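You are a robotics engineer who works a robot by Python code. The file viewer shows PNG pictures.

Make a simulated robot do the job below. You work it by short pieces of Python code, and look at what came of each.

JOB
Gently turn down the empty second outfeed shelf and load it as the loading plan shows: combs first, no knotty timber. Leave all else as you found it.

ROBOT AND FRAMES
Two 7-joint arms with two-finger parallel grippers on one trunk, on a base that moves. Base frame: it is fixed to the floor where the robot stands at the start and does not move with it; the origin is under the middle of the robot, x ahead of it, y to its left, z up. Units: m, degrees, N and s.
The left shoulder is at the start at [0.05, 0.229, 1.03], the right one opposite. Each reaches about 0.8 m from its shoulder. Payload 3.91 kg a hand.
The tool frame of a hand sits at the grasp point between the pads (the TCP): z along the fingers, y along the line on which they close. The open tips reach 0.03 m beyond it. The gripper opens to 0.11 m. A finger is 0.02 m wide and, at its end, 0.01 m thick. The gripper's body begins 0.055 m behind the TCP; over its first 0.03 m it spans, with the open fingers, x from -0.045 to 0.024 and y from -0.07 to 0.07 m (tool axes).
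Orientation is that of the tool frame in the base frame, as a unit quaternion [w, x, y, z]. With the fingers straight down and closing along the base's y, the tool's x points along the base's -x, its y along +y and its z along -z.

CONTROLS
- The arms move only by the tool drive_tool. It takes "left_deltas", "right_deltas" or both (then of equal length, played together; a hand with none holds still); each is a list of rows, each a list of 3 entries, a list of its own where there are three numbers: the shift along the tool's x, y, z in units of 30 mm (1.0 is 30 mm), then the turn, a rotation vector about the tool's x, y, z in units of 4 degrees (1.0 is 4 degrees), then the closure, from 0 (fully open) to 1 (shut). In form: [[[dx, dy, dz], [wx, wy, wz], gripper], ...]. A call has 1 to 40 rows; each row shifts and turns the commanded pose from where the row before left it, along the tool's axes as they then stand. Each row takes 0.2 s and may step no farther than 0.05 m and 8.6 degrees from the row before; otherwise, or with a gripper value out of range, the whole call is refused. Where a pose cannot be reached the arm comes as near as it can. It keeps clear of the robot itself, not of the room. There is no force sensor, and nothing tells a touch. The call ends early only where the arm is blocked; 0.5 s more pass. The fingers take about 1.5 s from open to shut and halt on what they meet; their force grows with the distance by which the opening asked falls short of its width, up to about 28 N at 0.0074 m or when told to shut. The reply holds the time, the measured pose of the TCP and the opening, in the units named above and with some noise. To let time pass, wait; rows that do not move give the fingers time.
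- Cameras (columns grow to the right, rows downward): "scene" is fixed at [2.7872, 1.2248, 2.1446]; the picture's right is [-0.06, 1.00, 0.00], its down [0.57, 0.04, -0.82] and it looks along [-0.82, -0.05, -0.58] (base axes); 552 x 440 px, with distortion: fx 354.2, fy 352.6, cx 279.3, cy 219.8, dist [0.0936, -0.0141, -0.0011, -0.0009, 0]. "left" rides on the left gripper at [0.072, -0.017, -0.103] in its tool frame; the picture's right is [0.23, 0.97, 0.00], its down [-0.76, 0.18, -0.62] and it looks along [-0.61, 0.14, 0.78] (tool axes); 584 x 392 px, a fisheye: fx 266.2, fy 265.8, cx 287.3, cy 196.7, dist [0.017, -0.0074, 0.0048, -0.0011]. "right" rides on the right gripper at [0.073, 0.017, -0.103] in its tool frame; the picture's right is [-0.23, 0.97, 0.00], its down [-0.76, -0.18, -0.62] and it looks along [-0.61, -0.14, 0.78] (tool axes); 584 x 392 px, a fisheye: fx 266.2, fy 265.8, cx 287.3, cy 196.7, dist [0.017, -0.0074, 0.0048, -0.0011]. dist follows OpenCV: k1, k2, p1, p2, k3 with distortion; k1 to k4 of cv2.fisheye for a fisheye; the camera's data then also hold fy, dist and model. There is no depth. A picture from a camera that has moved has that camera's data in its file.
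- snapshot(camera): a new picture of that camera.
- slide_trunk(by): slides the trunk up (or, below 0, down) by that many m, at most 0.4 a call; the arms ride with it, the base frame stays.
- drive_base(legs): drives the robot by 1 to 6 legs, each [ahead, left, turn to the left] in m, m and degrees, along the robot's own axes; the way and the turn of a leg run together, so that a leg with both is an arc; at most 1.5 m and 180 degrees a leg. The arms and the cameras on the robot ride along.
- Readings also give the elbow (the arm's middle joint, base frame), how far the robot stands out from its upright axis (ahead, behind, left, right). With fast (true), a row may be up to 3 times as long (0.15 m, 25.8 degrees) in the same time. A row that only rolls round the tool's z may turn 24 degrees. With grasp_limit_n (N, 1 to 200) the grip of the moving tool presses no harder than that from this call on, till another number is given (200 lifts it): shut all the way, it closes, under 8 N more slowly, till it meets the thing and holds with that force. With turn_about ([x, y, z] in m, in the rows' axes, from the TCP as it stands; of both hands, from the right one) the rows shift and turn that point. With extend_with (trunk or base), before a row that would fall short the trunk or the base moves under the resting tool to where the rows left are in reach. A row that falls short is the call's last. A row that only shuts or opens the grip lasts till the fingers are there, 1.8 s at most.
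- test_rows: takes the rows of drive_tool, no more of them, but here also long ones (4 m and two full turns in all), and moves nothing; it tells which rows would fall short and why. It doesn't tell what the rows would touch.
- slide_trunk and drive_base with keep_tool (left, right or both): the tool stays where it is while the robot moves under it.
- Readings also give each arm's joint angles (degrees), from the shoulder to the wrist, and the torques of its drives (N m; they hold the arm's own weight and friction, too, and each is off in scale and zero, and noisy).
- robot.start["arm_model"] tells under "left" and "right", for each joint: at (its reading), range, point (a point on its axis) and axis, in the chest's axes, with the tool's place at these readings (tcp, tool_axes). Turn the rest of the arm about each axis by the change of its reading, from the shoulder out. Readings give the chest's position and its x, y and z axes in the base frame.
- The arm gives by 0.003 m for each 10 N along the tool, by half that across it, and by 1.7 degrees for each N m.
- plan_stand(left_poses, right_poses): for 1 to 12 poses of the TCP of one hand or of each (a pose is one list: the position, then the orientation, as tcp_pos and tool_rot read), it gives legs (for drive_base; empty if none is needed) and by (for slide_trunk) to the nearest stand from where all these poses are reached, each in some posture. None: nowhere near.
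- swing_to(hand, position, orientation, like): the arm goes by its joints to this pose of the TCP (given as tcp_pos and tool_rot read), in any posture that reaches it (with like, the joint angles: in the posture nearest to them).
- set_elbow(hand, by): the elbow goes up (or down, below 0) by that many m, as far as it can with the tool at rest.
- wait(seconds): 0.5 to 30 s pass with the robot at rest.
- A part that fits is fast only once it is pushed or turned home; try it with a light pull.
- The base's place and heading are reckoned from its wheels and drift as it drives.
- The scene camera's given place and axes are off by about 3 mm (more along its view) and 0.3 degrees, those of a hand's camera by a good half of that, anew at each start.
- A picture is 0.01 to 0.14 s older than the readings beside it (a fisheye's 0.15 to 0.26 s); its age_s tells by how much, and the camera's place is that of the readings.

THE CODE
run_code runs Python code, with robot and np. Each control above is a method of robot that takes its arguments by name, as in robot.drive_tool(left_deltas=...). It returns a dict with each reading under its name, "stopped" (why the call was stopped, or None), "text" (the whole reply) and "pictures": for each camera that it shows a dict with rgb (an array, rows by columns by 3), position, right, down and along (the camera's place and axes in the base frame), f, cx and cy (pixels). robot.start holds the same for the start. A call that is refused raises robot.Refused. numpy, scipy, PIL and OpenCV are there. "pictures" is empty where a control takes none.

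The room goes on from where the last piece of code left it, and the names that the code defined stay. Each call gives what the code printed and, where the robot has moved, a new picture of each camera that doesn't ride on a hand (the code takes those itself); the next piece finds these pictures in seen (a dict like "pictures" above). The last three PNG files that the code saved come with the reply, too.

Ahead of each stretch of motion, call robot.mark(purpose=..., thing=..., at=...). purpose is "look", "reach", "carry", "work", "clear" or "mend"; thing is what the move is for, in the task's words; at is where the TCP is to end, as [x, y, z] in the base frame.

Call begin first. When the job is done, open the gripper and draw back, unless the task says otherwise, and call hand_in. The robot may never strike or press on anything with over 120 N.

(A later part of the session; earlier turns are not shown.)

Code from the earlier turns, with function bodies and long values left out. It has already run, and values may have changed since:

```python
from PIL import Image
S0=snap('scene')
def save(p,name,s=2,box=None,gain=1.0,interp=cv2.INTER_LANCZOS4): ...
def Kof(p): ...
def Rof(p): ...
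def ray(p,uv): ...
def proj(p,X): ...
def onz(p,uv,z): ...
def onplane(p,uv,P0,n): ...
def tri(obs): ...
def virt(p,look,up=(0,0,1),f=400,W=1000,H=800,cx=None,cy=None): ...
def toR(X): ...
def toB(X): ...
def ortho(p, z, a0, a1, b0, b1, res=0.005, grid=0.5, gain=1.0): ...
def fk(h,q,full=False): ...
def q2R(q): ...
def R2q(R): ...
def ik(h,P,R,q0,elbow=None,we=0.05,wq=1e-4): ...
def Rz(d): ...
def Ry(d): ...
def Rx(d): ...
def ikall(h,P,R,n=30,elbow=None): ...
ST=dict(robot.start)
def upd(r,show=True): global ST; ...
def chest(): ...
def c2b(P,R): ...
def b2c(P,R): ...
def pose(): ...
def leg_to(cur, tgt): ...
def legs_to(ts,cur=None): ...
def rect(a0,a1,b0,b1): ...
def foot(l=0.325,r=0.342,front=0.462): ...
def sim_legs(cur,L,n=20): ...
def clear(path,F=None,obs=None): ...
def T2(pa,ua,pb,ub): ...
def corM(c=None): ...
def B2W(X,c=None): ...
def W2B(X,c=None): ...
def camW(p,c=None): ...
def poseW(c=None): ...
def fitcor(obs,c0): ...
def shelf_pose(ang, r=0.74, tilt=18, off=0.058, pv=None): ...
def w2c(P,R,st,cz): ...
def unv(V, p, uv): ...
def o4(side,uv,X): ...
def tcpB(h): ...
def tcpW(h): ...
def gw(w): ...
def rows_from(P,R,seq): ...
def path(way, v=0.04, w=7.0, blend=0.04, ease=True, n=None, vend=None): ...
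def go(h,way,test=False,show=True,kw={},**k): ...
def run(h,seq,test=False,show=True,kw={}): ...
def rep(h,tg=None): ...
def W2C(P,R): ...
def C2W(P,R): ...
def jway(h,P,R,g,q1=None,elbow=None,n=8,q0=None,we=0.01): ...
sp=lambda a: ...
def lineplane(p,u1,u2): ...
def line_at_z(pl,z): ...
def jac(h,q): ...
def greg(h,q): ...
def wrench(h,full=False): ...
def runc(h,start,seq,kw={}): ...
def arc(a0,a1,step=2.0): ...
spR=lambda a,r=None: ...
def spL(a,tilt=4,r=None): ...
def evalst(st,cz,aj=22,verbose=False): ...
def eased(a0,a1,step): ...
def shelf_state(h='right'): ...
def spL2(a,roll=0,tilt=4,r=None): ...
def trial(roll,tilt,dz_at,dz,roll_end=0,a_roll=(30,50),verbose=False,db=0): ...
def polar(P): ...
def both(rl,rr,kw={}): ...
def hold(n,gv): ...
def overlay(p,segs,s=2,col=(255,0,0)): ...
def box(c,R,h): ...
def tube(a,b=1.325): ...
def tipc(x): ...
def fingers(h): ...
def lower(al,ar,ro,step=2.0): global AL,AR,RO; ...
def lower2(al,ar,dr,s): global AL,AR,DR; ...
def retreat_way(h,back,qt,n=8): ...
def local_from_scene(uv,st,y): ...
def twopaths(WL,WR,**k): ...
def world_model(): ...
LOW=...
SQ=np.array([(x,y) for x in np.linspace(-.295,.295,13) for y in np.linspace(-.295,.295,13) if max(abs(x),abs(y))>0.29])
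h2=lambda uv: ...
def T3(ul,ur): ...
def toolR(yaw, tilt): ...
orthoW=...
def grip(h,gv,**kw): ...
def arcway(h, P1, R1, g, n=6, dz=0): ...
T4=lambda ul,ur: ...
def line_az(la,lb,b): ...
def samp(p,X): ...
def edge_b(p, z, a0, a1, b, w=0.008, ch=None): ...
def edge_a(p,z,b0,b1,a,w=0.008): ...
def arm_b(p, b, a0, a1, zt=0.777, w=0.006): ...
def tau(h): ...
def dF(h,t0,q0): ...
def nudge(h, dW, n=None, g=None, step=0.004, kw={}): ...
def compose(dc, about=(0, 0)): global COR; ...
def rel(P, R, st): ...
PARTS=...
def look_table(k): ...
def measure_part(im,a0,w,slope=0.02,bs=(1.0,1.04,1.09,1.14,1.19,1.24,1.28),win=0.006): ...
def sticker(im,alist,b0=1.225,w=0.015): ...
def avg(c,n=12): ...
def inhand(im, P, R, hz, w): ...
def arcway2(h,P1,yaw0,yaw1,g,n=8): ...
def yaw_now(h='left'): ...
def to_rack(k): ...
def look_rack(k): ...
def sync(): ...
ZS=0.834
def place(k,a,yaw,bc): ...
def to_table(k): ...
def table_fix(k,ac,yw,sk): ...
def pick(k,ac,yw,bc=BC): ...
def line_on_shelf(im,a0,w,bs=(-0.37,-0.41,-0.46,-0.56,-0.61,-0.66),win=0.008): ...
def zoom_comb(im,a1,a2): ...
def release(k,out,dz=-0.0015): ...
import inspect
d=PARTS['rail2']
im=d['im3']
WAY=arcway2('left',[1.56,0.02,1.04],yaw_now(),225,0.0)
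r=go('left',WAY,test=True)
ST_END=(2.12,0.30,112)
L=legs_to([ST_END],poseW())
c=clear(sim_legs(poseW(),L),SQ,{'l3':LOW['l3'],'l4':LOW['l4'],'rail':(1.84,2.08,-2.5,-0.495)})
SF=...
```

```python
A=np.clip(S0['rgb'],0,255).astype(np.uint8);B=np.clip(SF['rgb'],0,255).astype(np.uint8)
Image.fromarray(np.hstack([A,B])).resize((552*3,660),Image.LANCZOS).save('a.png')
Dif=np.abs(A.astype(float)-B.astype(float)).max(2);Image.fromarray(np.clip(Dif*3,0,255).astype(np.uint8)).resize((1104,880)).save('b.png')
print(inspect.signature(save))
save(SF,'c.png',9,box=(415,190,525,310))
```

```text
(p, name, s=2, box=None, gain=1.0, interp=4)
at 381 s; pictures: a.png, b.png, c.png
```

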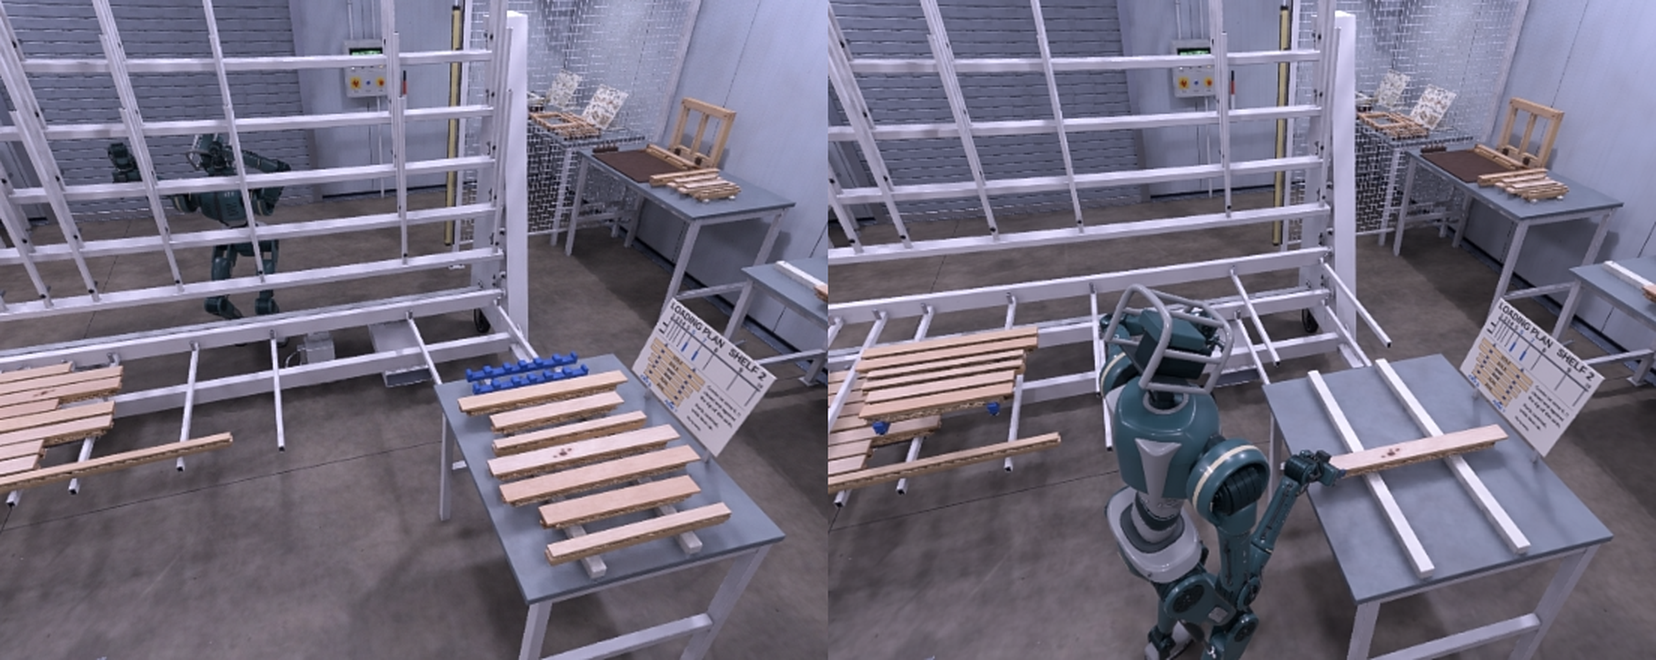

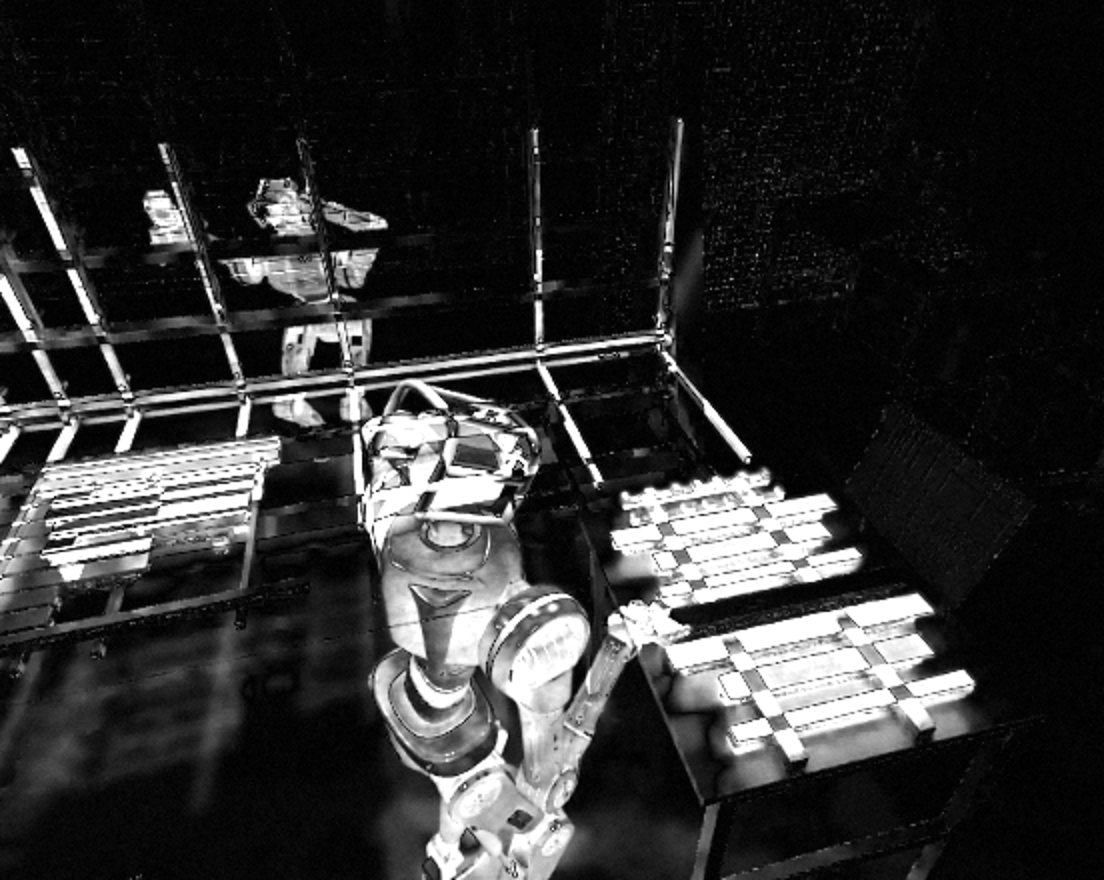

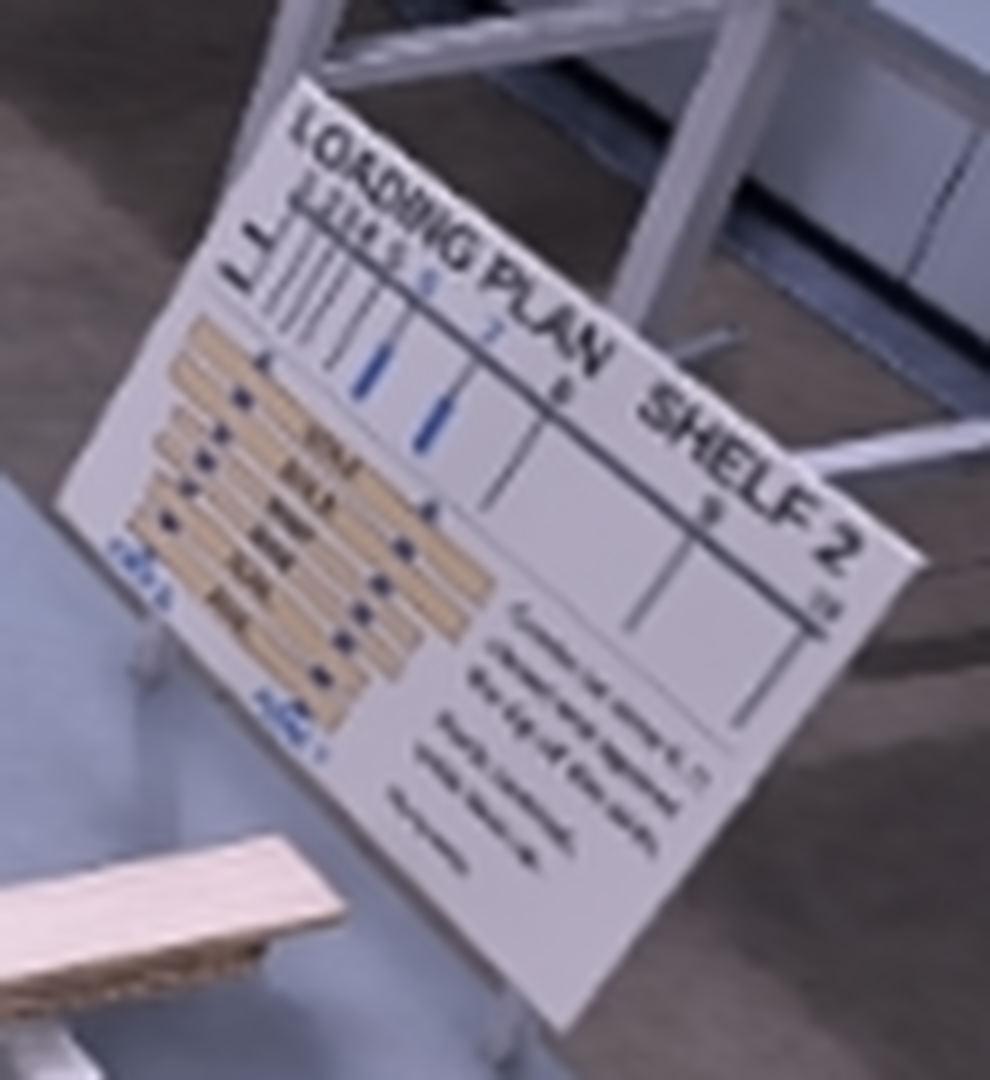

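Request:
hand_in()

```text
Handed in.
```

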